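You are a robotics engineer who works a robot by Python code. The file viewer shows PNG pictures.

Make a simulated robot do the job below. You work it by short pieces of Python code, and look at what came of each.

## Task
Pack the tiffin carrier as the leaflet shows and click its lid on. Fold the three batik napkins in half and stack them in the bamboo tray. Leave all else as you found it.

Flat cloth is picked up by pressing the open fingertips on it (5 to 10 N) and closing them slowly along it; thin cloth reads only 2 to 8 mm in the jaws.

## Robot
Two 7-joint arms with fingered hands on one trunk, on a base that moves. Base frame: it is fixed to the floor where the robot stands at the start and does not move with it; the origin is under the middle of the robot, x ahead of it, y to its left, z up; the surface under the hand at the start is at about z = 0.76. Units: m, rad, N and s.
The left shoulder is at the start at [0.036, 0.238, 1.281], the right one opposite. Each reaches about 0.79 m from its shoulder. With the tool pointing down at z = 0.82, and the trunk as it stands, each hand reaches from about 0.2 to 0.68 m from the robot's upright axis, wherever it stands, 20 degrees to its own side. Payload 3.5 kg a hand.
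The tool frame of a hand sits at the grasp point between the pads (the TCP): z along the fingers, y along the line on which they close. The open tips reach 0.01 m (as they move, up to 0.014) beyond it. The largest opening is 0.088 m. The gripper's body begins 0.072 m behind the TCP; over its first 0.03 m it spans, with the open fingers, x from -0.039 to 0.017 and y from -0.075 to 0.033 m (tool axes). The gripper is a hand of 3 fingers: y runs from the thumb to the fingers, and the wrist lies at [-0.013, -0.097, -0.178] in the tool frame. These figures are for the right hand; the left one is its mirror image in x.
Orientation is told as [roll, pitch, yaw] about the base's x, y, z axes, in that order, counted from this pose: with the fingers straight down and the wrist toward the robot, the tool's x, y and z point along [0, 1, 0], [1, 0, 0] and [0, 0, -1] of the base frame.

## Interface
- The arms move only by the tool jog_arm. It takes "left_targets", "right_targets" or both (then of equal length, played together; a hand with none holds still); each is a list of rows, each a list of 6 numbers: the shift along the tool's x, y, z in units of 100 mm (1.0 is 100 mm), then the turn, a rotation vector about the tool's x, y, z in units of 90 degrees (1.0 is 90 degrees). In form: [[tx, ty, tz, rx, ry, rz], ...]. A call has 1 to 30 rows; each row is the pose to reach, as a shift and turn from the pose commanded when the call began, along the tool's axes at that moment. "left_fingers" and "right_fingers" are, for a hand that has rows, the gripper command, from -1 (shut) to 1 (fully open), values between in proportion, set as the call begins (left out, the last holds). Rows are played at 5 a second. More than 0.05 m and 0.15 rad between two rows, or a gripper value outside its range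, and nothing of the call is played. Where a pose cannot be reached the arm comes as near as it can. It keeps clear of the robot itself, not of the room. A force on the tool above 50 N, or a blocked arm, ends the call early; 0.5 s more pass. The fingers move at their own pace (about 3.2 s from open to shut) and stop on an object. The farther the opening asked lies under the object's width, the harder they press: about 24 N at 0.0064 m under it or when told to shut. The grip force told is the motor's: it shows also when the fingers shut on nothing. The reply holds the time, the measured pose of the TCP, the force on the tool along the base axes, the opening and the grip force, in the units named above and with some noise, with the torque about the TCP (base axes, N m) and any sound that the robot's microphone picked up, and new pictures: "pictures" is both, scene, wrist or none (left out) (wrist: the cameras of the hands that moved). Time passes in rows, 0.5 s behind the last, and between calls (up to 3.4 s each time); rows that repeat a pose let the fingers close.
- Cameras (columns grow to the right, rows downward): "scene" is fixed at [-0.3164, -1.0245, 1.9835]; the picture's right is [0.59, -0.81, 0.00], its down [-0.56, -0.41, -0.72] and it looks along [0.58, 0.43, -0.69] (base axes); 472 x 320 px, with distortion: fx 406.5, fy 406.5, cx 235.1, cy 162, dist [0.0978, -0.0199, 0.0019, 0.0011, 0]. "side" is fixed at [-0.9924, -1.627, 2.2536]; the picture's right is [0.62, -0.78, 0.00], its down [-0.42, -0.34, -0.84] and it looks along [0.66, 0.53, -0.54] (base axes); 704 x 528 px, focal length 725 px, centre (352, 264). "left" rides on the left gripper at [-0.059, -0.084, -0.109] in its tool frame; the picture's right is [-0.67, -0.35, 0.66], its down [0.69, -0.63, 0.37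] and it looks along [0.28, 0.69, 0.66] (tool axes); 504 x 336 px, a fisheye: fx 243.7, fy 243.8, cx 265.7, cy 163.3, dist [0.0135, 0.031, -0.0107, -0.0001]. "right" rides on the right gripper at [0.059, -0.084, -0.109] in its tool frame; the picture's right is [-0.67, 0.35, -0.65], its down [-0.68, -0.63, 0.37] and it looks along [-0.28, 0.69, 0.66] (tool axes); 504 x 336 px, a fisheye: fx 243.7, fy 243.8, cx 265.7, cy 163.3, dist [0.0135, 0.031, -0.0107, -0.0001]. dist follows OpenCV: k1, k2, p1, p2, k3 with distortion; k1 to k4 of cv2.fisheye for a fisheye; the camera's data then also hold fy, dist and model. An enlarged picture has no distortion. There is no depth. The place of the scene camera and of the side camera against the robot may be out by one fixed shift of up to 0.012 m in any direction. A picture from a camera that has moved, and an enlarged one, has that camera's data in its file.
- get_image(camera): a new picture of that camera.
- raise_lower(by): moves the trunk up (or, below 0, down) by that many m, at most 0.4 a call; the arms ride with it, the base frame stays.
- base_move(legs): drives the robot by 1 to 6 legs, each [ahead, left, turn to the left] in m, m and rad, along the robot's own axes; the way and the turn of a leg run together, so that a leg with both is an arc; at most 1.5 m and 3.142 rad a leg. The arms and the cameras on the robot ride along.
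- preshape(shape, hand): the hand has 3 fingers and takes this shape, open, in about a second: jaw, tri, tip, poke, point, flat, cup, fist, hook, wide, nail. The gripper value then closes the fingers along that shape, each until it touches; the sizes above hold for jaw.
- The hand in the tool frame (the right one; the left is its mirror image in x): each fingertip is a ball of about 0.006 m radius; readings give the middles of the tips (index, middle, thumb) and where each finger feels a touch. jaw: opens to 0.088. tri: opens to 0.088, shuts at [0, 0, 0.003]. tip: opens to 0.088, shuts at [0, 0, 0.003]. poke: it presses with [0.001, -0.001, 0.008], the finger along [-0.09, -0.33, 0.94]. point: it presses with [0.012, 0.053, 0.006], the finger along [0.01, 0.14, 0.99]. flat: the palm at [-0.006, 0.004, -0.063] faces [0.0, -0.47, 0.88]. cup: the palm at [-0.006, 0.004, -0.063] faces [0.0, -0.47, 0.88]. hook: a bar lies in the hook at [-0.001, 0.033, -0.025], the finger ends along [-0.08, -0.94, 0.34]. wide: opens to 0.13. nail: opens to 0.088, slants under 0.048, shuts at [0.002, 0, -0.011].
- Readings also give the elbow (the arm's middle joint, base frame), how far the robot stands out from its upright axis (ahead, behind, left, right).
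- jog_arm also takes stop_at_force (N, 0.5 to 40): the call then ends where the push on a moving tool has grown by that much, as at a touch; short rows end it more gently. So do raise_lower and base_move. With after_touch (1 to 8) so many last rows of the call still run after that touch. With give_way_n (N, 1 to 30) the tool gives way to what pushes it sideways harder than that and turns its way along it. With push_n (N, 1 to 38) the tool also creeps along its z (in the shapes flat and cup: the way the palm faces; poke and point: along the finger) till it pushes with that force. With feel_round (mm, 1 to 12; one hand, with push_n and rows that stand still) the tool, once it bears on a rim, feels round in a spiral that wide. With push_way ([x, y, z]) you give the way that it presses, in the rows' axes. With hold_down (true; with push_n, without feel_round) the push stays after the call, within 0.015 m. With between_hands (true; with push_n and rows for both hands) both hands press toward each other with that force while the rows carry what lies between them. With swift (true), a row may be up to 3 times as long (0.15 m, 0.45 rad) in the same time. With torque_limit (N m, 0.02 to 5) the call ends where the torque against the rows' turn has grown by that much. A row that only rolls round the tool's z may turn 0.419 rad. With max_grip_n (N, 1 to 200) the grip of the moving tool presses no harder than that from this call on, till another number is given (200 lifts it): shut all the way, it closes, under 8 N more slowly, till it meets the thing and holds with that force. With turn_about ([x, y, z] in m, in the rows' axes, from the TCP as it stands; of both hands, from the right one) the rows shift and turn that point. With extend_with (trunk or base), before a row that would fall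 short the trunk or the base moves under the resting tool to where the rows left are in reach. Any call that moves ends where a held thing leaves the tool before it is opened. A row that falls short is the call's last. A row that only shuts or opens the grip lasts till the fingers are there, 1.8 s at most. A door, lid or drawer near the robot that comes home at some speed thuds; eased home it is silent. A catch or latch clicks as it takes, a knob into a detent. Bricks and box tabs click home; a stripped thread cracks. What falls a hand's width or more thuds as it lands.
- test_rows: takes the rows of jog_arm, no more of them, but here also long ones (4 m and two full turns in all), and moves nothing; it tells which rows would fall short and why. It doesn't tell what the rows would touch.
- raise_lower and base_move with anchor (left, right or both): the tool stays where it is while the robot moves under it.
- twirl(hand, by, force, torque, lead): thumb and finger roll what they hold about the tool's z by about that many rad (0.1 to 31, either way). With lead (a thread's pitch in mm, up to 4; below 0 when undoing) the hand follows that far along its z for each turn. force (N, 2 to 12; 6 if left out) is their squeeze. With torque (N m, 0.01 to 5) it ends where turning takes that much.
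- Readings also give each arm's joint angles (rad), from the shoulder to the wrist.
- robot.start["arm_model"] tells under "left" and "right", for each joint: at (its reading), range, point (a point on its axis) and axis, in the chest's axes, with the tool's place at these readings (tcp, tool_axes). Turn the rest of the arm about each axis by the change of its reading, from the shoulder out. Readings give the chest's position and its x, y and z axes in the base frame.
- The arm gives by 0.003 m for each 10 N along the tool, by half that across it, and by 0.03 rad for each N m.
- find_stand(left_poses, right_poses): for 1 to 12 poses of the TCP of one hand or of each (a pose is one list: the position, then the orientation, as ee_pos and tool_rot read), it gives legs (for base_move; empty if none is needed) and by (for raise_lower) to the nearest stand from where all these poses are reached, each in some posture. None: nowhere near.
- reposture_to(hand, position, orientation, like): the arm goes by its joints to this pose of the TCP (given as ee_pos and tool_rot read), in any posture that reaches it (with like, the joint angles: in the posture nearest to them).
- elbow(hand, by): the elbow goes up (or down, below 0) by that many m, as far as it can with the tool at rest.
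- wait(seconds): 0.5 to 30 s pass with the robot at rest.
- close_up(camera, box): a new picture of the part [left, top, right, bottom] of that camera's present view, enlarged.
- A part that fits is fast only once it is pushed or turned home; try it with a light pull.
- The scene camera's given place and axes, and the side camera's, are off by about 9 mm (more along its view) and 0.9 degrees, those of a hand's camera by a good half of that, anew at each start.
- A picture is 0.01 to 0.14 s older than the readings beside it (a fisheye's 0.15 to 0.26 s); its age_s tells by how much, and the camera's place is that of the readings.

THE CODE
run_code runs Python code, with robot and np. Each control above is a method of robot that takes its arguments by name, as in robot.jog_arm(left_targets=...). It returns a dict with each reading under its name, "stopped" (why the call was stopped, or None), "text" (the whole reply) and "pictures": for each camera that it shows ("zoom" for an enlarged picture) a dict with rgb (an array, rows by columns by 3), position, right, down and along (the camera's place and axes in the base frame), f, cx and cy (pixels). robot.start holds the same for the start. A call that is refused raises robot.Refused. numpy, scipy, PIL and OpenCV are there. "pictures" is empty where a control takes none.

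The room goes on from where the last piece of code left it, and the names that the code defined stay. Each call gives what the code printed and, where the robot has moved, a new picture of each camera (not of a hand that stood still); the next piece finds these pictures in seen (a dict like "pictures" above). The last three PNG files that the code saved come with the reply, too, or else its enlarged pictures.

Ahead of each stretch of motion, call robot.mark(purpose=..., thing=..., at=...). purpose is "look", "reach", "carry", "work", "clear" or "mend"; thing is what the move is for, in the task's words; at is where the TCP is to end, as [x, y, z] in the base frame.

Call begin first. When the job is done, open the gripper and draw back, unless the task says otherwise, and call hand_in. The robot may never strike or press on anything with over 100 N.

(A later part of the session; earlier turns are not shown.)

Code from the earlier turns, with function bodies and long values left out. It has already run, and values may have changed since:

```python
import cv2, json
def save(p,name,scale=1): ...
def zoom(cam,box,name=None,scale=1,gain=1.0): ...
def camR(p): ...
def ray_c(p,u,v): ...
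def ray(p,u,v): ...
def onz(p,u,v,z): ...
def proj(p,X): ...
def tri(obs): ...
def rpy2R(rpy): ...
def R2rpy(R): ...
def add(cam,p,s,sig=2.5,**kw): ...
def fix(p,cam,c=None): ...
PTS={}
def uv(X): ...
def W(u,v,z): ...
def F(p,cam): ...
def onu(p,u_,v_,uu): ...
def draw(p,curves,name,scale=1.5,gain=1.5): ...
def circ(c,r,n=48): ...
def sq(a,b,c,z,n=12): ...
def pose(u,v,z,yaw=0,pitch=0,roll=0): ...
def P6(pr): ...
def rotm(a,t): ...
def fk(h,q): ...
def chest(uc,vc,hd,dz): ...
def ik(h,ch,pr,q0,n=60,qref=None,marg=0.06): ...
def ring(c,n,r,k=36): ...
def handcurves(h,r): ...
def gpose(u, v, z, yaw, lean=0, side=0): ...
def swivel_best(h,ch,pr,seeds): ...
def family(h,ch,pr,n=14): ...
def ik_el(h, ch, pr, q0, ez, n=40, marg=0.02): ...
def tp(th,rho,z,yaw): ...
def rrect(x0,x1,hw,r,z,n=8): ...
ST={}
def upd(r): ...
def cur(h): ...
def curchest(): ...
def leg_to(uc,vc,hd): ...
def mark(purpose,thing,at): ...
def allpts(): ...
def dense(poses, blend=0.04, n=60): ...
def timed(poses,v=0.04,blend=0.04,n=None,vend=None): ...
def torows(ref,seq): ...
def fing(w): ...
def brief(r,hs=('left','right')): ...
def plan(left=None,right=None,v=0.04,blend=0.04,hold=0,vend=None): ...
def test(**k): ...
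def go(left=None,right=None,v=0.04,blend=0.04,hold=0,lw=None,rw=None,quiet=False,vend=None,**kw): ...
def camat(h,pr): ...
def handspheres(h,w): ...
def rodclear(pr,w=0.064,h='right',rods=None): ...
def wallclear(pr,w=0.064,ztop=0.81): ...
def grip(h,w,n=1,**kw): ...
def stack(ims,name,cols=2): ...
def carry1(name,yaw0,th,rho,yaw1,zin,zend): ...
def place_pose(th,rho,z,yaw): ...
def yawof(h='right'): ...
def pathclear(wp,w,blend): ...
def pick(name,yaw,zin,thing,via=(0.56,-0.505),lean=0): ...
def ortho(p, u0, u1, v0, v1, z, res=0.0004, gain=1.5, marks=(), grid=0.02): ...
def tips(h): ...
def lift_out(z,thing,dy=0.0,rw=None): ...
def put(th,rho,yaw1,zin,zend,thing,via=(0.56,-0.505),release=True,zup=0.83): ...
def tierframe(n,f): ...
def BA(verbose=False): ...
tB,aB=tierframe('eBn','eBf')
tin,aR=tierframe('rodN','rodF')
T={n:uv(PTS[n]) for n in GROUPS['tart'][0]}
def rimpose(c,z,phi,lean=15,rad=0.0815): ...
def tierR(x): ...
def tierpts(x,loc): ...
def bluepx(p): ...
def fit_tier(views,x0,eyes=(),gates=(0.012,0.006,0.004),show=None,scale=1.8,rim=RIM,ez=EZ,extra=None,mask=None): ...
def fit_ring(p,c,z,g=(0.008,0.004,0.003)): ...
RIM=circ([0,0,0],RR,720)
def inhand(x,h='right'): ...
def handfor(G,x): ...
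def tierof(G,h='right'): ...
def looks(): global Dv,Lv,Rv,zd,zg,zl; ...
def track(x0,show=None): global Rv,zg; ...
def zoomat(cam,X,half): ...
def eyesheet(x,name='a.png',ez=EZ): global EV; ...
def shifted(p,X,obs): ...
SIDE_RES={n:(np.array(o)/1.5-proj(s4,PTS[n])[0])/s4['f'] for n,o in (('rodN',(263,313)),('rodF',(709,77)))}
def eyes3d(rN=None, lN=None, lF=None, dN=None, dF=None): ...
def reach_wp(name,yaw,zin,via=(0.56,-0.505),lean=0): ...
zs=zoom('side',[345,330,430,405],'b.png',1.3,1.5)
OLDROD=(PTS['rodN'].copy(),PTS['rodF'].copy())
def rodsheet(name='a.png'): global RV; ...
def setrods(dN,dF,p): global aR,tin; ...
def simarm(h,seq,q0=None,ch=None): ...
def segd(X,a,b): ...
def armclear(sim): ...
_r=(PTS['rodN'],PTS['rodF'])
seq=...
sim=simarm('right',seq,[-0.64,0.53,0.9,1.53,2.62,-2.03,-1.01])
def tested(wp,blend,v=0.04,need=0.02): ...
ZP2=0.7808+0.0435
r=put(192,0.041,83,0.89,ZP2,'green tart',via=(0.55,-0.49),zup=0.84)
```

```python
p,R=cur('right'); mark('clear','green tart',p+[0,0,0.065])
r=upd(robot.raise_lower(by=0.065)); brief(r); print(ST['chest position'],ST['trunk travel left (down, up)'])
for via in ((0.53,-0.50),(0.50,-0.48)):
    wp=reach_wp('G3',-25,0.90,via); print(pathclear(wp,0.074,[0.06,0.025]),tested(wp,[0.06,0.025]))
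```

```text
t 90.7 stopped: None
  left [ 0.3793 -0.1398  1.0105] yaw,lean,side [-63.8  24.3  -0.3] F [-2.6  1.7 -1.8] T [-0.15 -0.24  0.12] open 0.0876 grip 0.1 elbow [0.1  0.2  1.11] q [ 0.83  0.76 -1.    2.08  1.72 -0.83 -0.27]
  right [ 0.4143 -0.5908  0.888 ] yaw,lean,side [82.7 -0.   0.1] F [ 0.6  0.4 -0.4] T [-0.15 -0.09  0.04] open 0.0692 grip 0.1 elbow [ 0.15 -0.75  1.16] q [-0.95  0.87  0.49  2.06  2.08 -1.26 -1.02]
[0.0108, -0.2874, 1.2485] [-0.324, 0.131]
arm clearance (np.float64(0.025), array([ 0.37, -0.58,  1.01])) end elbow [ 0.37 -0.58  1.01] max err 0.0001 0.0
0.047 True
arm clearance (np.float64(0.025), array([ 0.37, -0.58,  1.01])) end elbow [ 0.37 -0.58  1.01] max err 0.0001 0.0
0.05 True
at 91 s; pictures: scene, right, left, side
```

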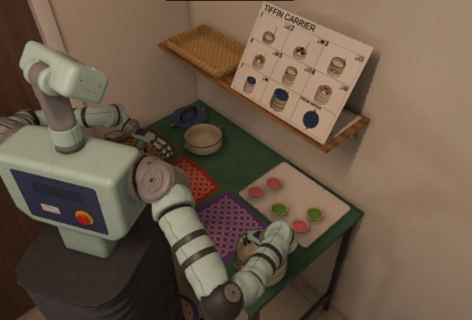

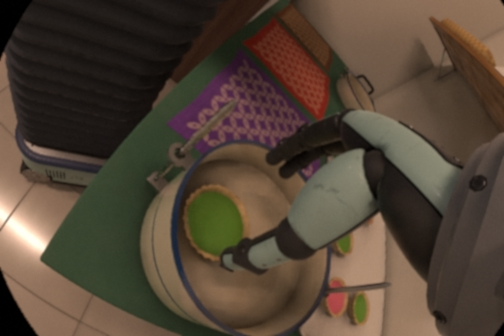

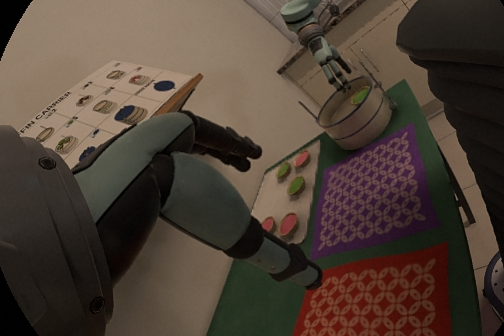

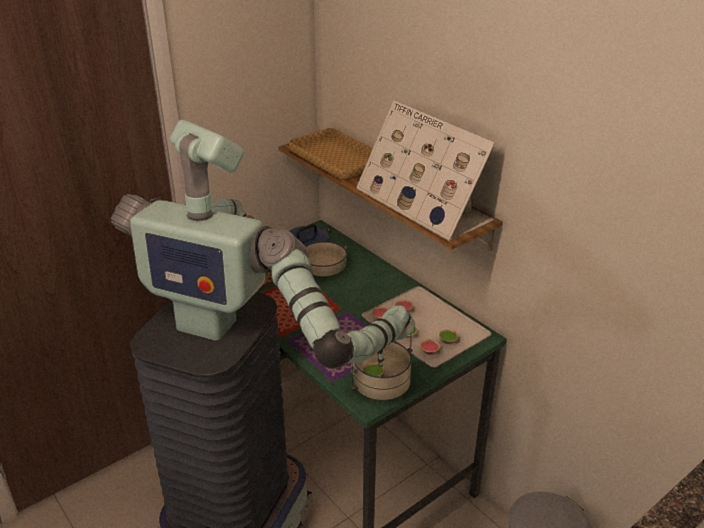

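```python
for nm,yaws in (('G3',(-40,-25,25,40)),('G2',(20,50,70))):
    for y in yaws:
        wp=reach_wp(nm,y,0.90,(0.53,-0.50)); sim=simarm('right',timed([cur('right')]+wp,0.02,[0.06,0.025]))
        print(nm,y,armclear(sim),uv(sim[-1][1][3]).round(2),sim[-1][0].round(2),round(sim[-1][2],4),pathclear(wp,0.074,[0.06,0.025]))
```

```text
G3 -40 (np.float64(0.028), array([ 0.36, -0.58,  1.  ])) [ 0.38 -0.56  1.01] [ 0.26  0.56  0.21  1.1   0.3  -1.28  1.4 ] 0.0001 0.051
G3 -25 (np.float64(0.025), array([ 0.37, -0.58,  1.01])) [ 0.37 -0.58  1.01] [ 0.19  0.62  0.18  1.14  0.43 -1.11  1.1 ] 0.0001 0.047
G3 25 (np.float64(0.028), array([ 0.39, -0.62,  1.05])) [ 0.39 -0.62  1.05] [ 0.18  0.83  0.03  0.93  1.41 -0.81 -0.34] 0.0001 0.035
G3 40 (np.float64(0.039), array([ 0.41, -0.61,  1.06])) [ 0.41 -0.61  1.06] [ 0.28  0.84  0.04  0.73  1.71 -0.98 -0.8 ] 0.0 0.034
G2 20 (np.float64(0.037), array([ 0.32, -0.63,  1.01])) [ 0.32 -0.63  1.01] [-0.05  0.66  0.01  1.53  0.81 -0.95  0.43] 0.0001 0.052
G2 50 (np.float64(0.015), array([ 0.35, -0.64,  1.04])) [ 0.35 -0.64  1.04] [ 0.02  0.81 -0.08  1.35  1.46 -0.91 -0.41] 0.0001 0.041
G2 70 (np.float64(0.019), array([ 0.38, -0.63,  1.05])) [ 0.38 -0.63  1.05] [ 0.12  0.83 -0.09  1.18  1.79 -1.13 -0.86] 0.0001 0.049
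at 91 s; pictures: none, as the robot has not moved
```

```python
r=pick('G3',-33,0.90,'green tart',via=(0.53,-0.50))
assert 0.04<r['right_opening']<0.052 and 'leant' not in r['text']
r=put(312,0.042,60,0.89,ZP2,'green tart',via=(0.57,-0.50),zup=0.85)
z=zoom('right',[100,60,400,336],'a.png',1.6,1.4)
```

```text
rod clearance 0.05
arm clearance (np.float64(0.032), array([ 0.38, -0.57,  1.01])) end elbow [ 0.38 -0.57  1.01] max err 0.0001 0.0
t 95.5 stopped: None
  right [ 0.7469 -0.5724  0.7775] yaw,lean,side [-32.7   0.1   0.2] F [0.4 1.  0.2] T [-0.14  0.02  0.2 ] open 0.0749 grip 0.0 elbow [ 0.38 -0.57  1.01] q [ 0.21  0.59  0.2   1.16  0.37 -1.22  1.27]
  > right joints allow a turn about the tool's z of: [1.047, -1.571]
miss 0.0022
t 96.8 stopped: None
  right [ 0.747  -0.5722  0.7773] yaw,lean,side [-32.7   0.1   0.2] F [-0.   1.6  0.4] T [-0.18  0.02  0.02] open 0.0473 grip 4.5 elbow [ 0.38 -0.57  1.01] q [ 0.21  0.59  0.2   1.16  0.37 -1.22  1.27]
  > left_mean force: [-2.26, 2.45, -1.51]
  > right_mean force: [0.24, 1.22, 0.29]
  > right_touch: [[0.0047, 0.0292, -0.0071], [-0.0077, 0.0245, 0.0011], [0.0012, -0.028, -0.0074]]
  > right joints allow a turn about the tool's z of: [1.047, -1.571]
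rod clearance 0.027
arm clearance (np.float64(0.035), array([ 0.38, -0.57,  1.01])) end elbow [ 0.18 -0.73  1.1 ] max err 0.0001 0.0
t 101.7 stopped: None
  right [ 0.4843 -0.6141  0.8244] yaw,lean,side [59.8  0.1  0. ] F [-0.4  0.   1.5] T [0.01 0.08 0.02] open 0.0386 grip 3.8 elbow [ 0.18 -0.73  1.1 ] q [-0.71  0.77  0.4   1.78  1.86 -1.1  -0.85]
  > right_touch: [[0.0052, 0.0242, -0.0059], [-0.0092, 0.0208, 0.0012], [0.0006, -0.0243, -0.0073]]
  > right joints allow a turn about the tool's z of: [1.92, -3.84]
miss [-0.0003  0.001   0.0001]
t 103.0 stopped: None
  right [ 0.4843 -0.6143  0.8245] yaw,lean,side [59.8 -0.   0. ] F [-0.4  0.   1.8] T [-0.04  0.07  0.05] open 0.0686 grip 0.0 elbow [ 0.18 -0.73  1.1 ] q [-0.71  0.77  0.4   1.78  1.86 -1.1  -0.85]
  > left_mean force: [-2.64, 2.74, -1.59]
  > right_mean force: [-0.35, 0.05, 1.57]
  > right joints allow a turn about the tool's z of: [1.92, -3.84]
at 103 s; pictures: scene, right, side, a.png
```

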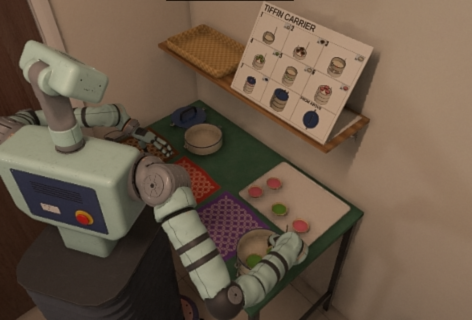

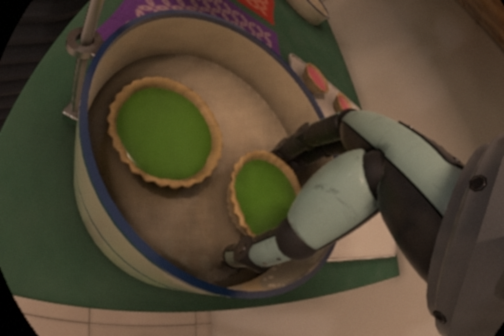

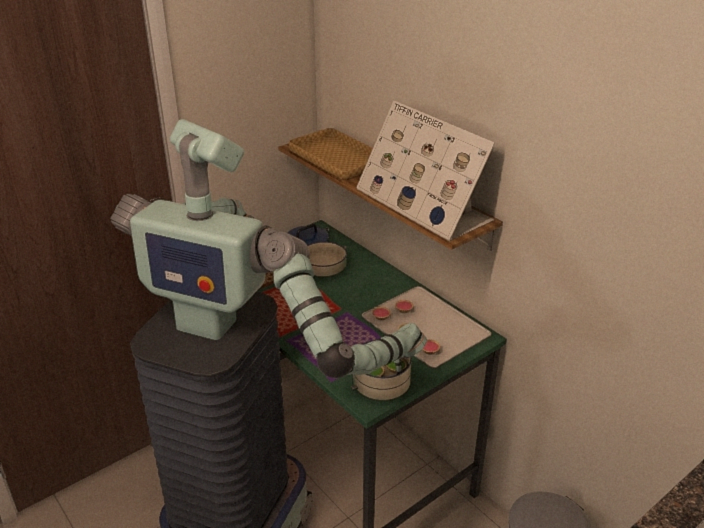

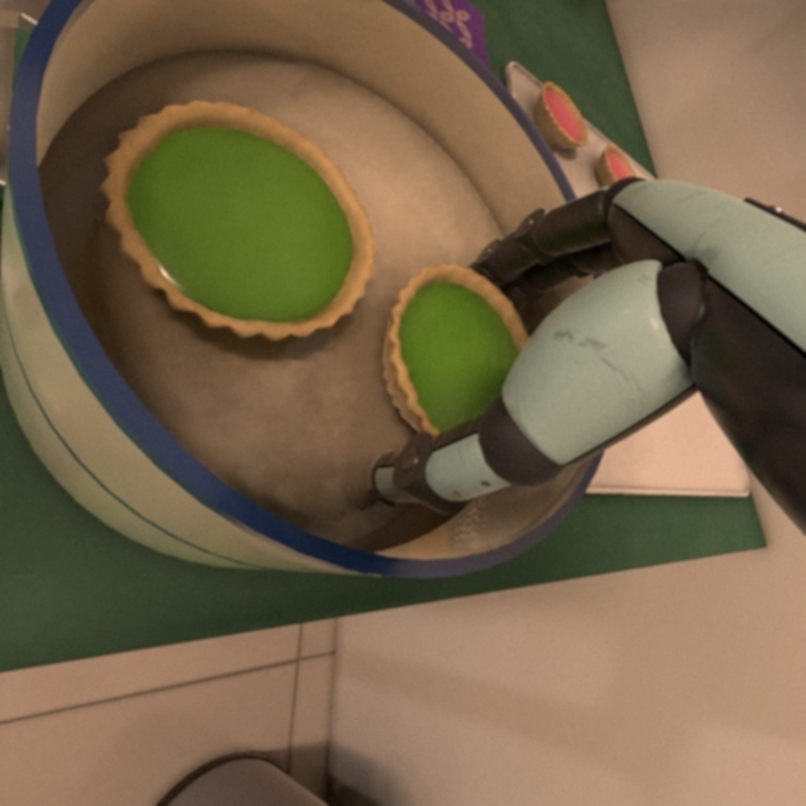

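```python
lift_out(0.885,'green tart',0.001)
r=pick('G2',0,0.895,'green tart',via=(0.52,-0.51))
assert 0.04<r['right_opening']<0.052 and 'leant' not in r['text']
r=put(72,0.041,-25,0.888,ZP2,'green tart',via=(0.60,-0.49),zup=0.86)
z=zoom('right',[100,60,400,336],'a.png',1.6,1.4)
```

```text
rod clearance 0.031
arm clearance (np.float64(0.012), array([ 0.3 , -0.59,  0.98])) end elbow [ 0.3  -0.59  0.98] max err 0.0001 0.0
Traceback (most recent call last):
  File "code55", line 3, in <module>
    r=pick('G2',0,0.895,'green tart',via=(0.52,-0.51))
  File "code24", line 16, in pick
    assert c>0.012 and tested(wp,bl)
           ^^^^^^^^^^^^^^^^^^^^^^^^^
AssertionError
at 104 s; pictures: scene, right, side
```

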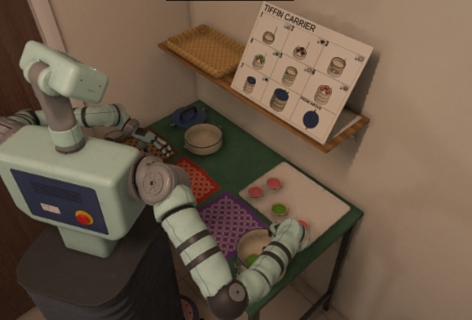

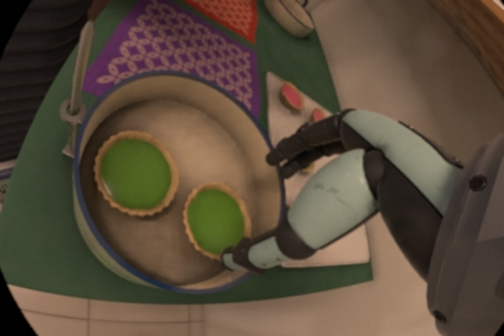

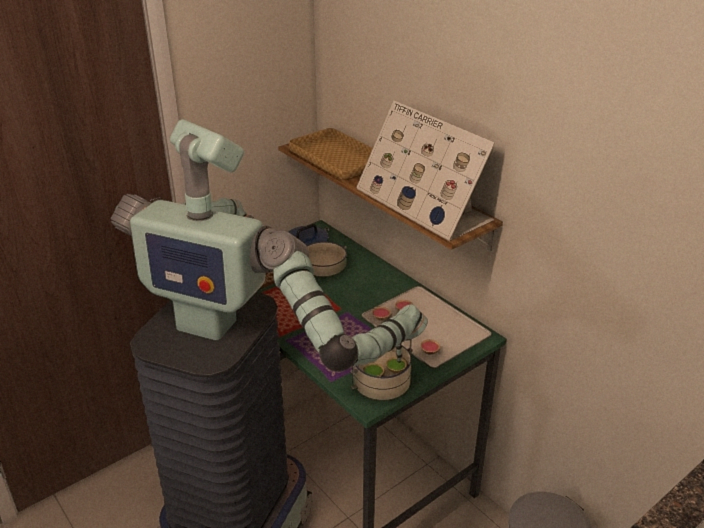

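```python
brief(ST|{'text':''},['right'])
for up in (0.05,0.09):
    ok,mg,q,P=ik_el('right',curchest(),cur('right'),ST['right_joint angles'],ST['right_elbow'][2]+up); print(up,ok,q.round(2),P[3].round(2))
    wp=reach_wp('G2',0,0.895,(0.52,-0.51)); sim=simarm('right',timed([cur('right')]+wp,0.02,[0.06,0.025]),q); print('  ',armclear(sim),sim[-1][0].round(2))
    wp2=[wp[-1],gpose(*T['G2'][:2],0.86,0),gpose(0.6,-0.49,0.893,-17),place_pose(72,0.041,0.888,-25),place_pose(72,0.041,ZP2,-25)]
    sim=simarm('right',timed(wp2,0.02,0.04),sim[-1][0]); print('  ',armclear(sim),sim[-1][0].round(2),min(s[0][0] for s in sim),max(s[2] for s in sim))
```

```text
t 104.3 stopped: None
  right [ 0.4845 -0.6129  0.8849] yaw,lean,side [59.8 -0.   0. ] F [ 1.7  1.7 -0.6] T [-0.25  0.35  0.  ] open 0.0687 grip 0.1 elbow [ 0.17 -0.75  1.13] q [-0.82  0.85  0.52  1.94  1.93 -1.13 -0.71]
  > 
0.05 True [-0.92  1.04  0.42  1.92  2.02 -0.87 -0.83] [ 0.19 -0.77  1.18]
   (np.float64(0.032), array([ 0.32, -0.62,  1.  ])) [-0.03  0.64 -0.06  1.58  0.53 -1.11  1.02]
   (np.float64(0.035), array([ 0.32, -0.62,  1.01])) [-0.64  0.46  0.07  2.26  0.32 -1.47  1.54] -0.6477706622739694 6.640619336684139e-05
0.09 True [-1.01  1.2   0.35  1.91  2.15 -0.67 -0.98] [ 0.22 -0.77  1.22]
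   (np.float64(0.133), array([ 0.39, -0.7 ,  1.34])) [-1.14  2.56  0.28  1.72  2.75  0.78 -0.1 ]
   (np.float64(0.158), array([ 0.47, -0.55,  1.37])) [-1.14  2.56  0.18  2.35  2.75  1.47 -0.19] -1.14192 0.25868675071075664
at 104 s; pictures: none, as the robot has not moved
```

```python
mark('reach','green tart',W(*T['G2'][:2],0.7755))
r=upd(robot.elbow(hand='right',by=0.06)); brief(r,['right'])
r=pick('G2',0,0.895,'green tart',via=(0.52,-0.51))
assert 0.04<r['right_opening']<0.052 and 'leant' not in r['text']
r=put(72,0.041,-25,0.888,ZP2,'green tart',via=(0.60,-0.49),zup=0.86)
z=zoom('right',[100,60,400,336],'a.png',1.6,1.4)
```

```text
t 105.1 stopped: None
  right [ 0.4847 -0.6131  0.8843] yaw,lean,side [59.8 -0.1 -0. ] F [ 0.8  0.4 -0.6] T [-0.07  0.06 -0.1 ] open 0.0687 grip 0.0 elbow [ 0.2  -0.77  1.19] q [-0.95  1.07  0.42  1.93  2.03 -0.83 -0.85]
rod clearance 0.031
arm clearance (np.float64(0.035), array([ 0.32, -0.62,  1.01])) end elbow [ 0.32 -0.62  1.01] max err 0.0001 0.0
t 108.6 stopped: None
  right [ 0.6631 -0.4674  0.7766] yaw,lean,side [0.1 0.3 0.1] F [ 0.4 -0.1  0. ] T [-0.19  0.1   0.11] open 0.0748 grip 0.1 elbow [ 0.32 -0.62  1.01] q [-0.04  0.65 -0.07  1.61  0.53 -1.11  1.04]
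  > right joints allow a turn about the tool's z of: [2.269, -0.698]
miss 0.0012
t 109.7 stopped: None
  right [ 0.6632 -0.4673  0.7766] yaw,lean,side [0.1 0.3 0.1] F [0.2 0.1 0.1] T [-0.18  0.08  0.08] open 0.048 grip 4.0 elbow [ 0.32 -0.62  1.01] q [-0.04  0.65 -0.07  1.61  0.53 -1.11  1.04]
  > left_mean force: [-2.12, 2.82, -1.33]
  > right_mean force: [0.33, -0.08, 0.03]
  > right_touch: [[0.0048, 0.0301, -0.0073], [-0.0085, 0.0252, 0.0014], [-0.0013, -0.0265, -0.0071]]
  > right joints allow a turn about the tool's z of: [2.269, -0.698]
rod clearance 0.033
arm clearance (np.float64(0.037), array([ 0.32, -0.62,  1.01])) end elbow [ 0.13 -0.66  1.03] max err 0.0 0.0
t 113.4 stopped: None
  right [ 0.4696 -0.5445  0.8255] yaw,lean,side [-25.   -0.4  -0.2] F [0.8 0.6 1.4] T [-0.11  0.1   0.18] open 0.04 grip 4.7 elbow [ 0.13 -0.66  1.03] q [-0.64  0.46  0.08  2.27  0.34 -1.49  1.54]
  > right_touch: [[0.0049, 0.0243, -0.0038], [-0.0094, 0.0221, 0.0012], [-0.0017, -0.0237, -0.0086]]
  > right joints allow a turn about the tool's z of: [1.047, -5.411]
miss [0.0005 0.0004 0.0012]
t 114.8 stopped: None
  right [ 0.4689 -0.5445  0.825 ] yaw,lean,side [-25.   -0.4  -0.2] F [ 1.1 -0.5  1.4] T [0.1  0.19 0.25] open 0.0668 grip 0.0 elbow [ 0.13 -0.66  1.03] q [-0.64  0.46  0.08  2.27  0.34 -1.48  1.54]
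  > left_mean force: [-2.58, 3.12, -1.39]
  > right_mean force: [1.04, -0.57, 1.56]
  > right joints allow a turn about the tool's z of: [1.047, -5.411]
at 115 s; pictures: scene, right, side, a.png
```

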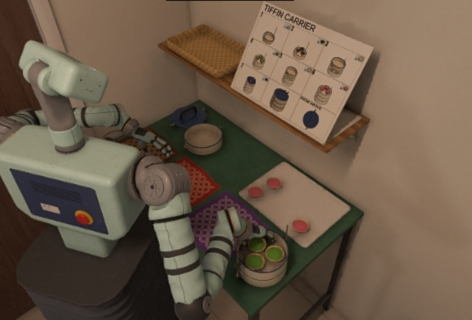

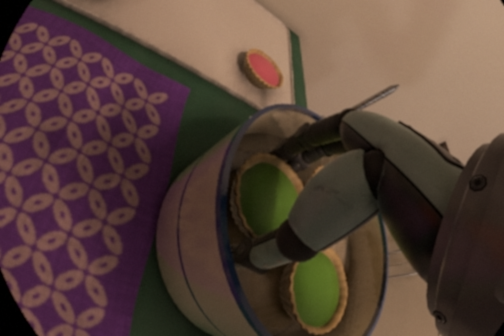

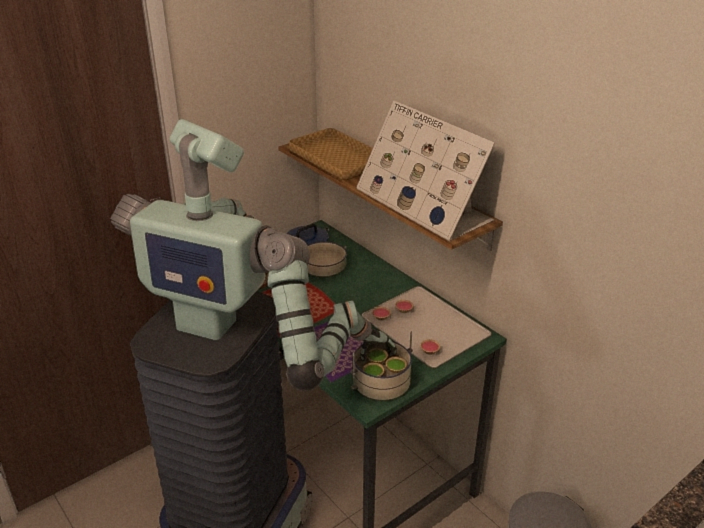

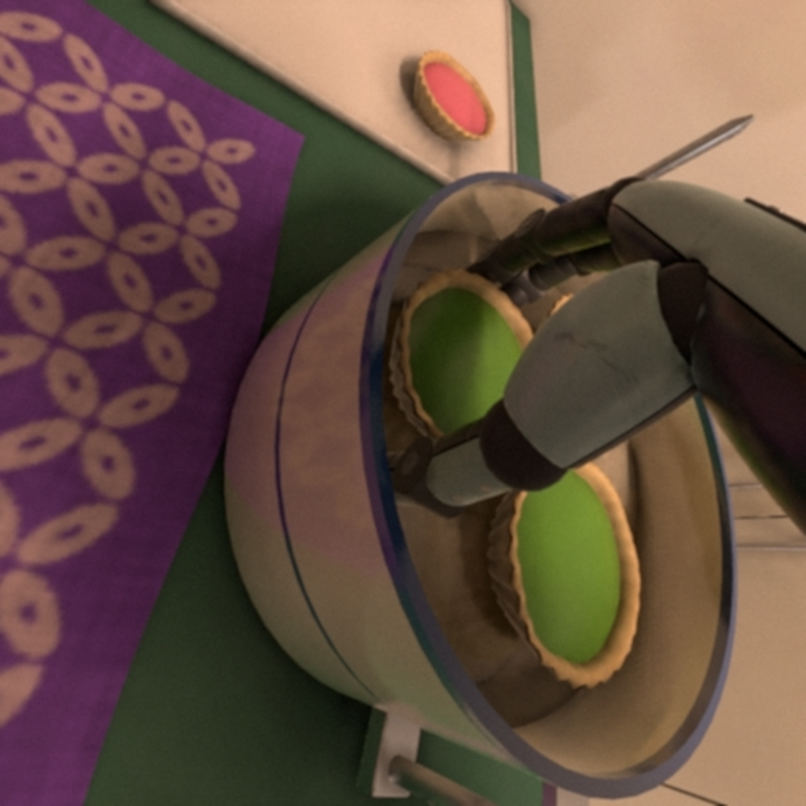

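```python
lift_out(0.885,'green tart')
LEAN=21
for PHI in (62,70):
    wp=[gpose(0.55,-0.43,0.90,5,3),rimpose(tB,0.86,PHI+aB,LEAN,0.0834),rimpose(tB,0.825,PHI+aB,LEAN,0.0834),rimpose(tB,0.788,PHI+aB,LEAN,0.0834)]
    bl=[0.08,0.02,0.01]; print(pathclear(wp,0.07,bl)); print(tested(wp,bl))
    sim=simarm('right',timed([cur('right')]+wp,0.02,bl)); print(sim[-1][0].round(2))
    wp2=[wp[-1],rimpose(tB,0.85,PHI,LEAN),rimpose([0.62,-0.27],0.92,PHI-5,LEAN),rimpose([0.52,-0.47],0.98,PHI-10,LEAN),rimpose(tin,0.955,PHI+aR,LEAN),rimpose(tin,0.875,PHI+aR,LEAN)]
    sim=simarm('right',timed(wp2,0.02,0.05),sim[-1][0]); print('  ',armclear(sim),sim[-1][0].round(2),min(s[0][0] for s in sim),max(s[0][4] for s in sim),max(s[2] for s in sim))
```

```text
0.044
arm clearance (np.float64(0.027), array([ 0.37, -0.57,  1.  ])) end elbow [ 0.47 -0.37  1.09] max err 0.0001 0.001
True
[ 1.    0.38 -1.47  0.69  1.27  0.07  0.09]
   (np.float64(0.085), array([ 0.43, -0.57,  1.05])) [-1.02  0.57  0.56  1.79 -1.24  1.1   1.15] -1.14192 1.24794001194614 0.09901835065554189
0.044
arm clearance (np.float64(0.036), array([ 0.36, -0.59,  1.01])) end elbow [ 0.44 -0.34  1.07] max err 0.0002 0.0
True
[ 0.88  0.19 -0.55  0.38  2.03 -0.51 -1.34]
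   (np.float64(0.122), array([ 0.38, -0.72,  1.23])) [-1.    0.72  0.5   1.69 -1.14  1.18  1.  ] -1.14192 1.9758330519336809 0.05087549408573118
at 117 s; pictures: scene, right, side
```

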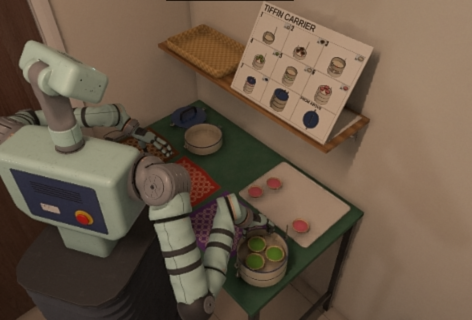

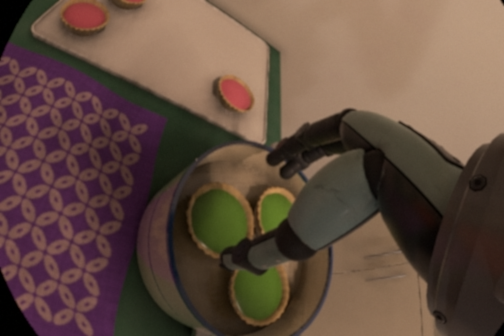

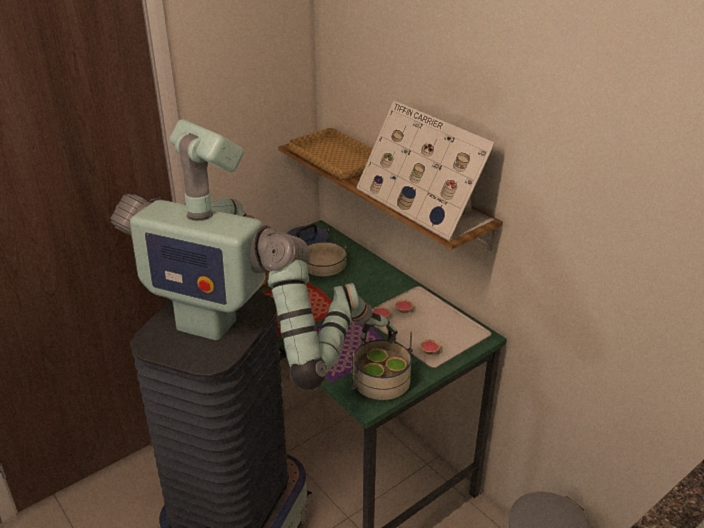

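```python
for PHI,LEAN in ((60,5),(60,12),(66,8),(66,14),(70,10),(70,15),(74,15)):
    wp=[gpose(0.55,-0.43,0.91,15,3),rimpose(tB,0.86,PHI+aB,LEAN,0.0834),rimpose(tB,0.825,PHI+aB,LEAN,0.0834),rimpose(tB,0.788,PHI+aB,LEAN,0.0834)]
    bl=[0.08,0.02,0.01]
    s1=simarm('right',timed([cur('right')]+wp,0.02,bl))
    wp2=[wp[-1],rimpose(tB+[-0.005,-0.01,0],0.85,PHI+2,LEAN),rimpose([0.62,-0.25],0.91,PHI+3,LEAN+2),rimpose([0.52,-0.47],0.975,PHI-3,22),rimpose(tin,0.955,PHI+aR,22),rimpose(tin,0.875,PHI+aR,22)]
    s2=simarm('right',timed(wp2,0.02,0.05),s1[-1][0]); Q=np.array([s[0] for s in s1+s2])
    print(PHI,LEAN,armclear(s1)[0],armclear(s2)[0],s1[-1][0].round(2),'q6max',Q[:,5].max().round(2),'q1min',Q[:,0].min().round(2),'q5max',Q[:,4].max().round(2),round(max(s[2] for s in s1+s2),4),uv(s2[-1][1][3]).round(2))
```

```text
60 5 0.037 0.089 [ 0.91  0.17 -0.64  0.54  1.06 -0.6  -0.14] q6max -0.34 q1min -1.14 q5max 2.51 0.0015 [ 0.06 -0.7   1.12]
60 12 0.034 0.093 [ 0.84  0.24 -0.75  0.67  1.07 -0.44 -0.13] q6max 1.08 q1min -1.14 q5max 1.17 0.0659 [ 0.06 -0.71  1.13]
66 8 0.042 0.102 [ 0.93  0.17 -0.58  0.43  1.36 -0.57 -0.58] q6max -0.48 q1min -1.11 q5max 2.59 0.0001 [ 0.08 -0.71  1.13]
66 14 0.04 0.113 [ 0.87  0.22 -0.65  0.54  1.5  -0.46 -0.7 ] q6max -0.25 q1min -1.14 q5max 2.63 0.0011 [ 0.09 -0.72  1.14]
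70 10 0.046 0.214 [ 1.01  0.12 -0.44  0.19  1.63 -0.6  -1.04] q6max -0.6 q1min -0.63 q5max 2.85 1.1983 [ 0.34 -0.7   1.16]
70 15 0.045 0.117 [ 0.92  0.16 -0.49  0.34  1.73 -0.56 -1.09] q6max -0.47 q1min -1.12 q5max 2.68 0.0002 [ 0.1  -0.73  1.14]
74 15 0.05 0.214 [ 1.03  0.11 -0.36  0.08  1.91 -0.66 -1.4 ] q6max -0.66 q1min -0.63 q5max 2.85 1.1753 [ 0.34 -0.7   1.16]
at 117 s; pictures: none, as the robot has not moved
```

```python
PHI,LEAN=68,13
wp=[gpose(0.55,-0.43,0.91,15,3),rimpose(tB,0.86,PHI+aB,LEAN,0.0834),rimpose(tB,0.828,PHI+aB,LEAN,0.0834)]
bl=[0.08,0.02]; print(pathclear(wp,0.07,bl)); assert tested(wp,bl)
mark('reach','tier',rimpose(tB,0.788,PHI+aB,LEAN,0.0834)[0])
r=go(right=wp,blend=bl,rw=0.036)
zr8=zoom('right',[90,40,360,300]); R8=F(zr8,'right')
xb=fit_tier([R8],[tB[0],tB[1],0.8075,0,0,0],rim=RIM,extra=lambda y:[(y[2]-0.8075)/0.0003,y[3]/0.001,y[4]/0.001],show=['a.png'],gates=(0.006,0.004))
print(tB)
zs=zoom('side',[345,330,430,405],'b.png',1.3,1.5)
```

```text
0.043
arm clearance (np.float64(0.043), array([ 0.37, -0.59,  1.02])) end elbow [ 0.46 -0.38  1.07] max err 0.0001 0.0
t 121.8 stopped: None
  right [ 0.6756 -0.0411  0.8285] yaw,lean,side [68.2 13.1 -0.3] F [1.  1.1 0.4] T [-0.24  0.26  0.1 ] open 0.0364 grip 0.1 elbow [ 0.46 -0.38  1.06] q [ 0.83  0.34 -0.68  0.83  1.27 -0.61 -0.31]
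  > right joints allow a turn about the tool's z of: [0.0, -0.349]
tier [0.7071 0.0399 0.8074] roll,pitch,yaw [1.83 0.   9.55] rms 0.21 [71]
[0.7058 0.0361 0.7988]
at 122 s; pictures: scene, right, side, a.png, b.png
```

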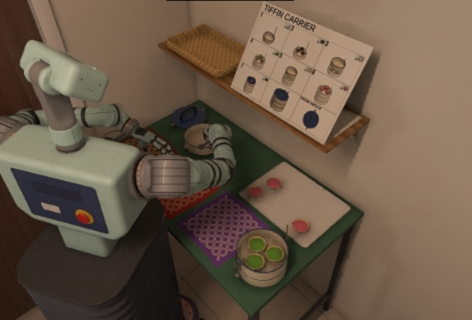

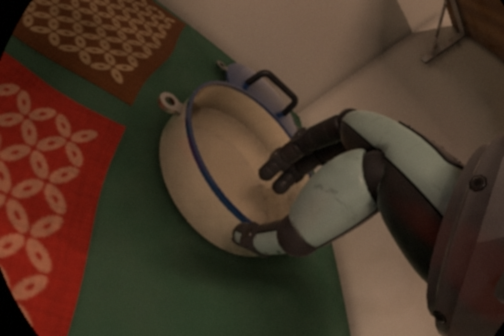

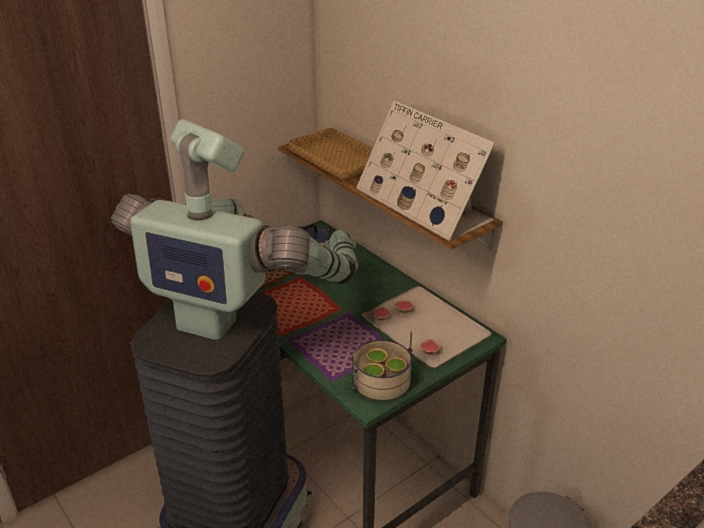

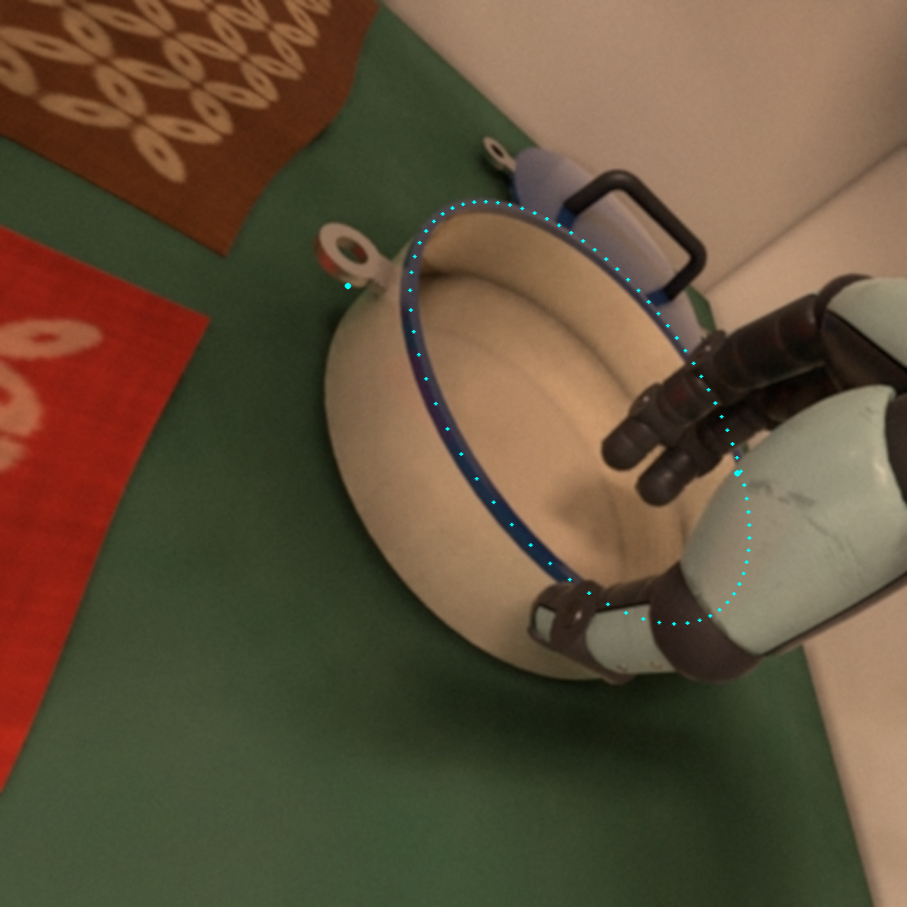

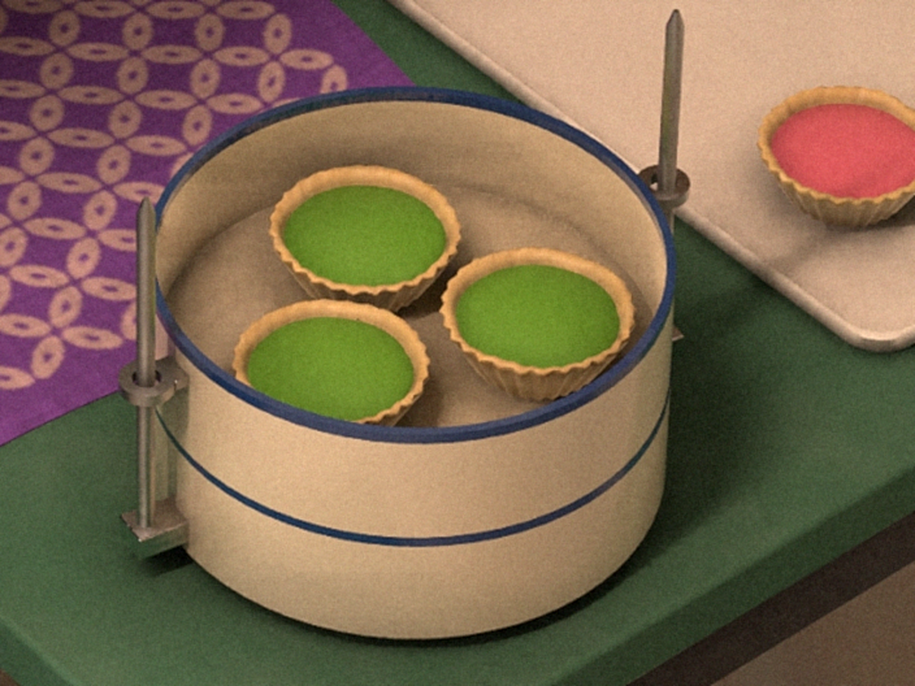

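```python
cB_=np.array([0.7065,0.0378,0])
r=go(right=[rimpose(cB_,0.788,PHI+aB,LEAN,0.0834)],v=0.02)
r=grip('right',0,2,max_grip_n=200); print(r['right_fingertips'])
assert r['right_grasp_force']>20 and 'right_touch' in r
a=np.radians(aR)
wp=[rimpose(cB_+[-0.005,-0.01,0],0.86,PHI+2,LEAN),rimpose([0.62,-0.25],0.925,PHI+3,LEAN+2),rimpose([0.52,-0.46],0.985,PHI-3,22),rimpose(tin,0.972,PHI+aR,22,0.0834)]
bl=[0.03,0.08,0.05]; assert tested(wp,bl,0.03)
mark('carry','tier',rimpose(tin,0.875,PHI+aR,22,0.0834)[0])
r=go(right=wp,blend=bl,v=0.03,vend=0.004); print(r['right_fingertips'])
ph=np.radians(PHI); GLOC=np.array([-0.0834*np.cos(ph),-0.0834*np.sin(ph),-0.0198])
x=track(np.array([tin[0],tin[1],0.992,0,0,a]),['b.png'])
eyesheet(x)
```

```text
t 123.0 stopped: None
  right [ 0.675  -0.04    0.7875] yaw,lean,side [68.2 13.1 -0.2] F [-0.   0.5  0.8] T [-0.16  0.07  0.14] open 0.0364 grip 0.0 elbow [ 0.45 -0.35  1.06] q [ 0.87  0.22 -0.6   0.54  1.47 -0.52 -0.71]
  > right joints allow a turn about the tool's z of: [0.0, 0.0]
t 125.4 stopped: None
  right [ 0.675  -0.0402  0.7873] yaw,lean,side [68.1 13.  -0.3] F [ 1.  -0.2  0.1] T [-0.09  0.15  0.2 ] open 0.0 grip 24.4 elbow [ 0.45 -0.35  1.06] q [ 0.87  0.22 -0.61  0.54  1.47 -0.52 -0.7 ]
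  > left_mean force: [-1.89, 3.57, -1.71]
  > right_mean force: [0.37, 0.43, 0.78]
  > right_touch: [[0.006, -0.0025, 0.0022], [-0.0076, -0.0017, 0.0021], [-0.0007, -0.0048, 0.0025]]
  > right joints allow a turn about the tool's z of: [0.0, 0.0]
[[0.0048, 0.0006, 0.0031], [-0.008, 0.0021, 0.0025], [0.0006, -0.0076, 0.0023]]
arm clearance (np.float64(0.113), array([ 0.45, -0.55,  1.06])) end elbow [ 0.07 -0.73  1.18] max err 0.0013 0.004
t 132.5 stopped: None
  right [ 0.4127 -0.6546  0.9738] yaw,lean,side [57.5 21.8  0.2] F [ 0.9  0.2 -2.2] T [-0.1   0.23  0.11] open 0.0 grip 23.6 elbow [ 0.07 -0.69  1.1 ] q [-0.91  0.45  0.97  1.95  2.51 -1.61 -0.88]
  > right_touch: [[0.0051, -0.0017, 0.0015], [-0.01, -0.0012, 0.0019], [0.0001, -0.0052, 0.0018]]
  > right joints allow a turn about the tool's z of: [1.571, -3.491]
[[0.0048, 0.0006, 0.0031], [-0.0096, 0.0016, 0.0028], [0.0, -0.008, 0.0007]]
tier [ 0.4518 -0.583   0.9955] roll,pitch,yaw [ 0.26 -3.5  -7.46] rms 0.26 [70]
[([[384.0, 145.0], [1036.0, 602.0]], [[177.0, 414.0], [827.0, 770.0]]), ([[165.0, 172.0], [-336.0, 584.0]], [[306.0, 384.0], [-179.0, 741.0]]), ([[712.0, -281.0], [160.0, 174.0]], [[869.0, -47.0], [333.0, 346.0]]), ([[97.0, 296.0], [601.0, 73.0]], [[101.0, 447.0], [611.0, 266.0]])]
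at 133 s; pictures: scene, right, side, b.png, a.png
```

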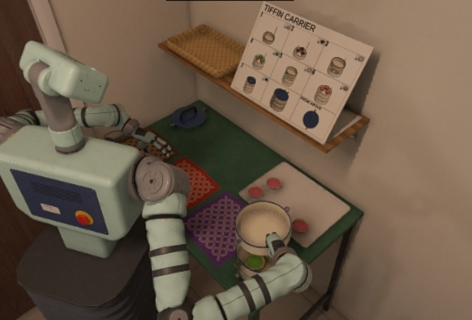

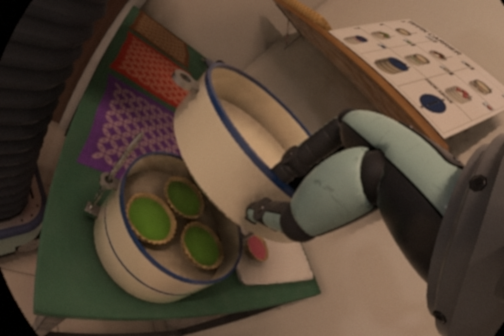

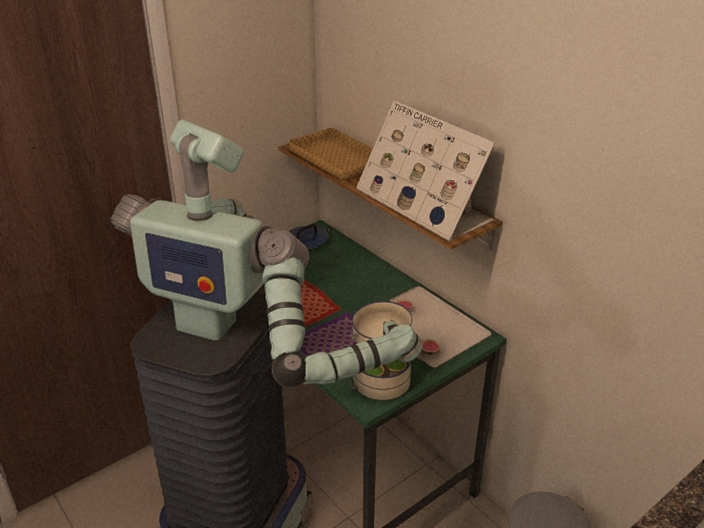

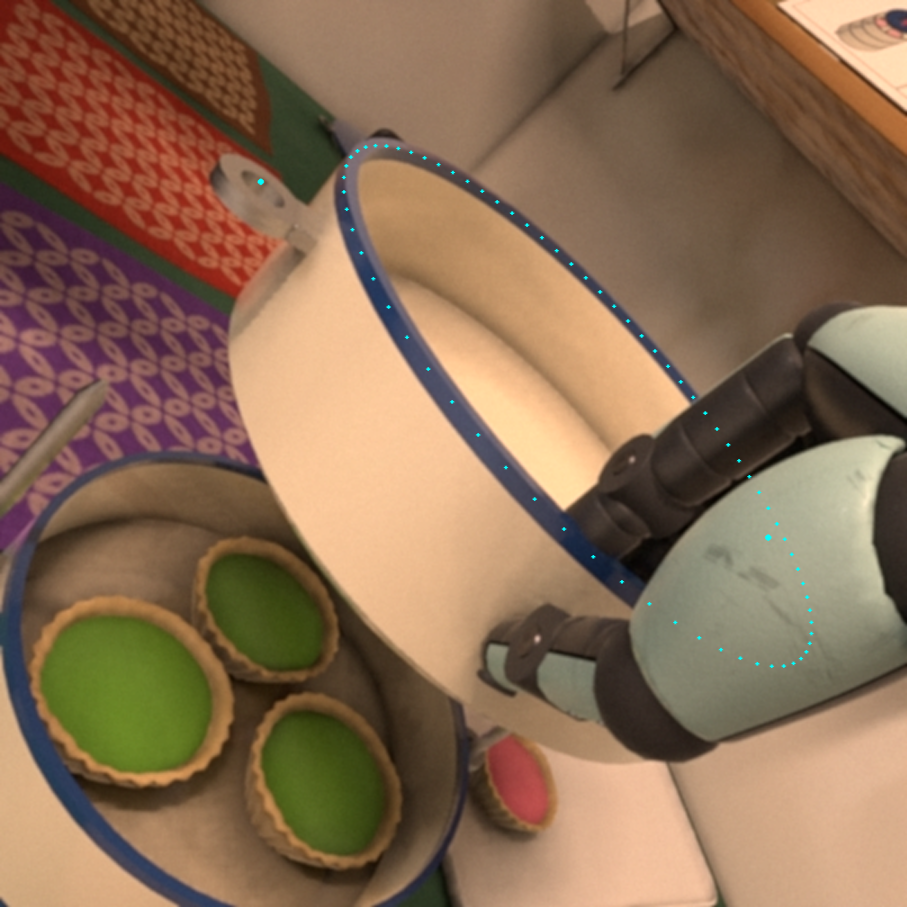

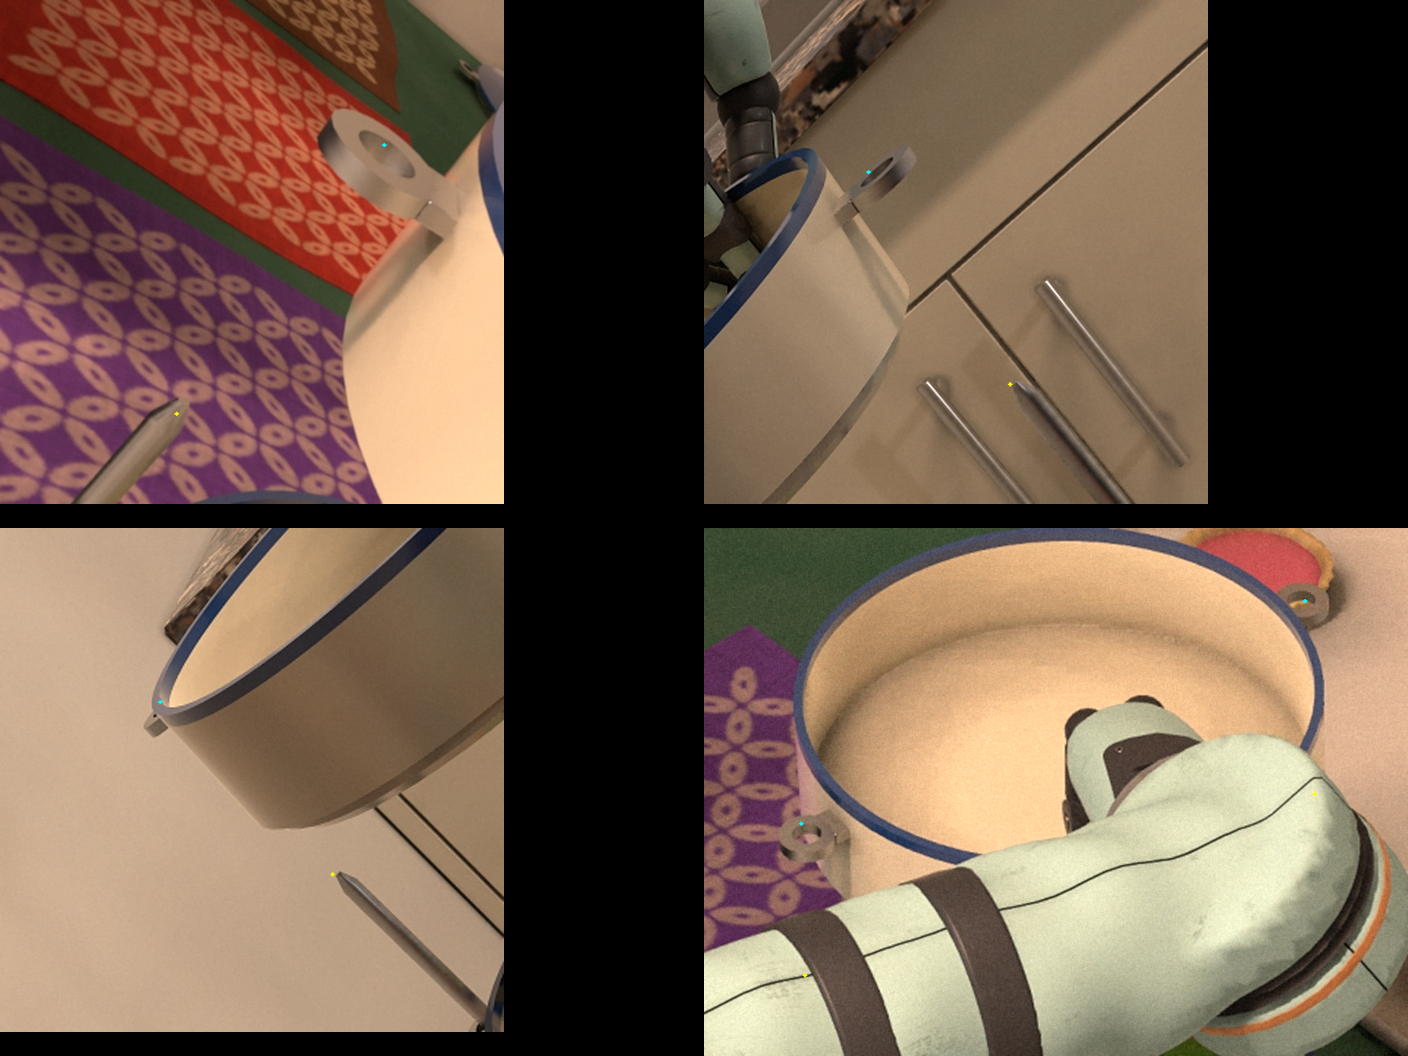

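```python
xe=eyes3d(rN=((386,154),(183,402)),lN=((176,170),(312,384)),lF=((157,184),(339,347)),dN=(103,304),dF=(598,71))
zd=F(zoom('side',[335,285,435,385]),'side')
x3=fit_tier([Rv,zd],x,rim=RIM,extra=lambda y:[(y[5]-xe[5])/0.002]); xe[3]=x3[3]; print(xe,tin,a)
G=inhand(xe)
wp=[handfor(G,[tin[0],tin[1],0.976,0,0,a]),handfor(G,[tin[0],tin[1],0.9335,0,0,a])]
assert np.abs(xe[:2]-tin[:2]).max()<0.012 and tested(wp,0.008)
r=go(right=wp,v=0.008,blend=0.008,vend=0.003,stop_at_force=6)
print(tierof(G),r['right_fingertips'])
eyesheet(tierof(G))
```

```text
rodN eyelet minus tip (mm) [-5.  -7.3 65.4] [0.0006, 0.0002, 0.0005]
rodF eyelet minus tip (mm) [-1.8  8.8 78.4] [0.0012, 0.0012]
span 0.19508676524397384 yaw -5.387987888116738 pitch -3.798335976299878
tier [ 0.4498 -0.5852  0.9963] roll,pitch,yaw [-0.2  -3.52 -5.39] rms 0.3 [71, 91]
[ 0.453  -0.5831  0.9946 -0.0035 -0.0663 -0.094 ] [ 0.4564 -0.5839  0.9142] -0.17860697128791184
arm clearance (np.float64(0.203), array([ 0.07, -0.67,  1.07])) end elbow [ 0.07 -0.67  1.07] max err 0.0001 0.001
t 135.5 stopped: None
  right [ 0.4094 -0.6509  0.9148] yaw,lean,side [51.7 20.3  4. ] F [ 0.7  1.3 -1.6] T [-0.49  0.17  0.09] open 0.0 grip 24.1 elbow [ 0.07 -0.67  1.08] q [-0.85  0.37  0.88  1.87  2.37 -1.57 -0.91]
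  > right_touch: [[0.0045, -0.0028, 0.002], [-0.0101, -0.0009, 0.0018], [-0.0017, -0.0049, 0.003]]
  > right joints allow a turn about the tool's z of: [2.618, -3.316]
[ 0.4564 -0.5831  0.9337  0.0018  0.0016 -0.1711] [[0.0042, -0.0001, 0.0025], [-0.0096, 0.0016, 0.0028], [-0.0014, -0.0079, 0.0028]]
[([[306.0, 255.0], [972.0, 696.0]], [[265.0, 311.0], [942.0, 724.0]]), ([[222.0, 261.0], [-275.0, 640.0]], [[248.0, 292.0], [-253.0, 660.0]]), ([[770.0, -156.0], [237.0, 251.0]], [[797.0, -121.0], [261.0, 272.0]]), ([[101.0, 350.0], [609.0, 168.0]], [[101.0, 377.0], [611.0, 196.0]])]
at 136 s; pictures: scene, right, side, a.png
```

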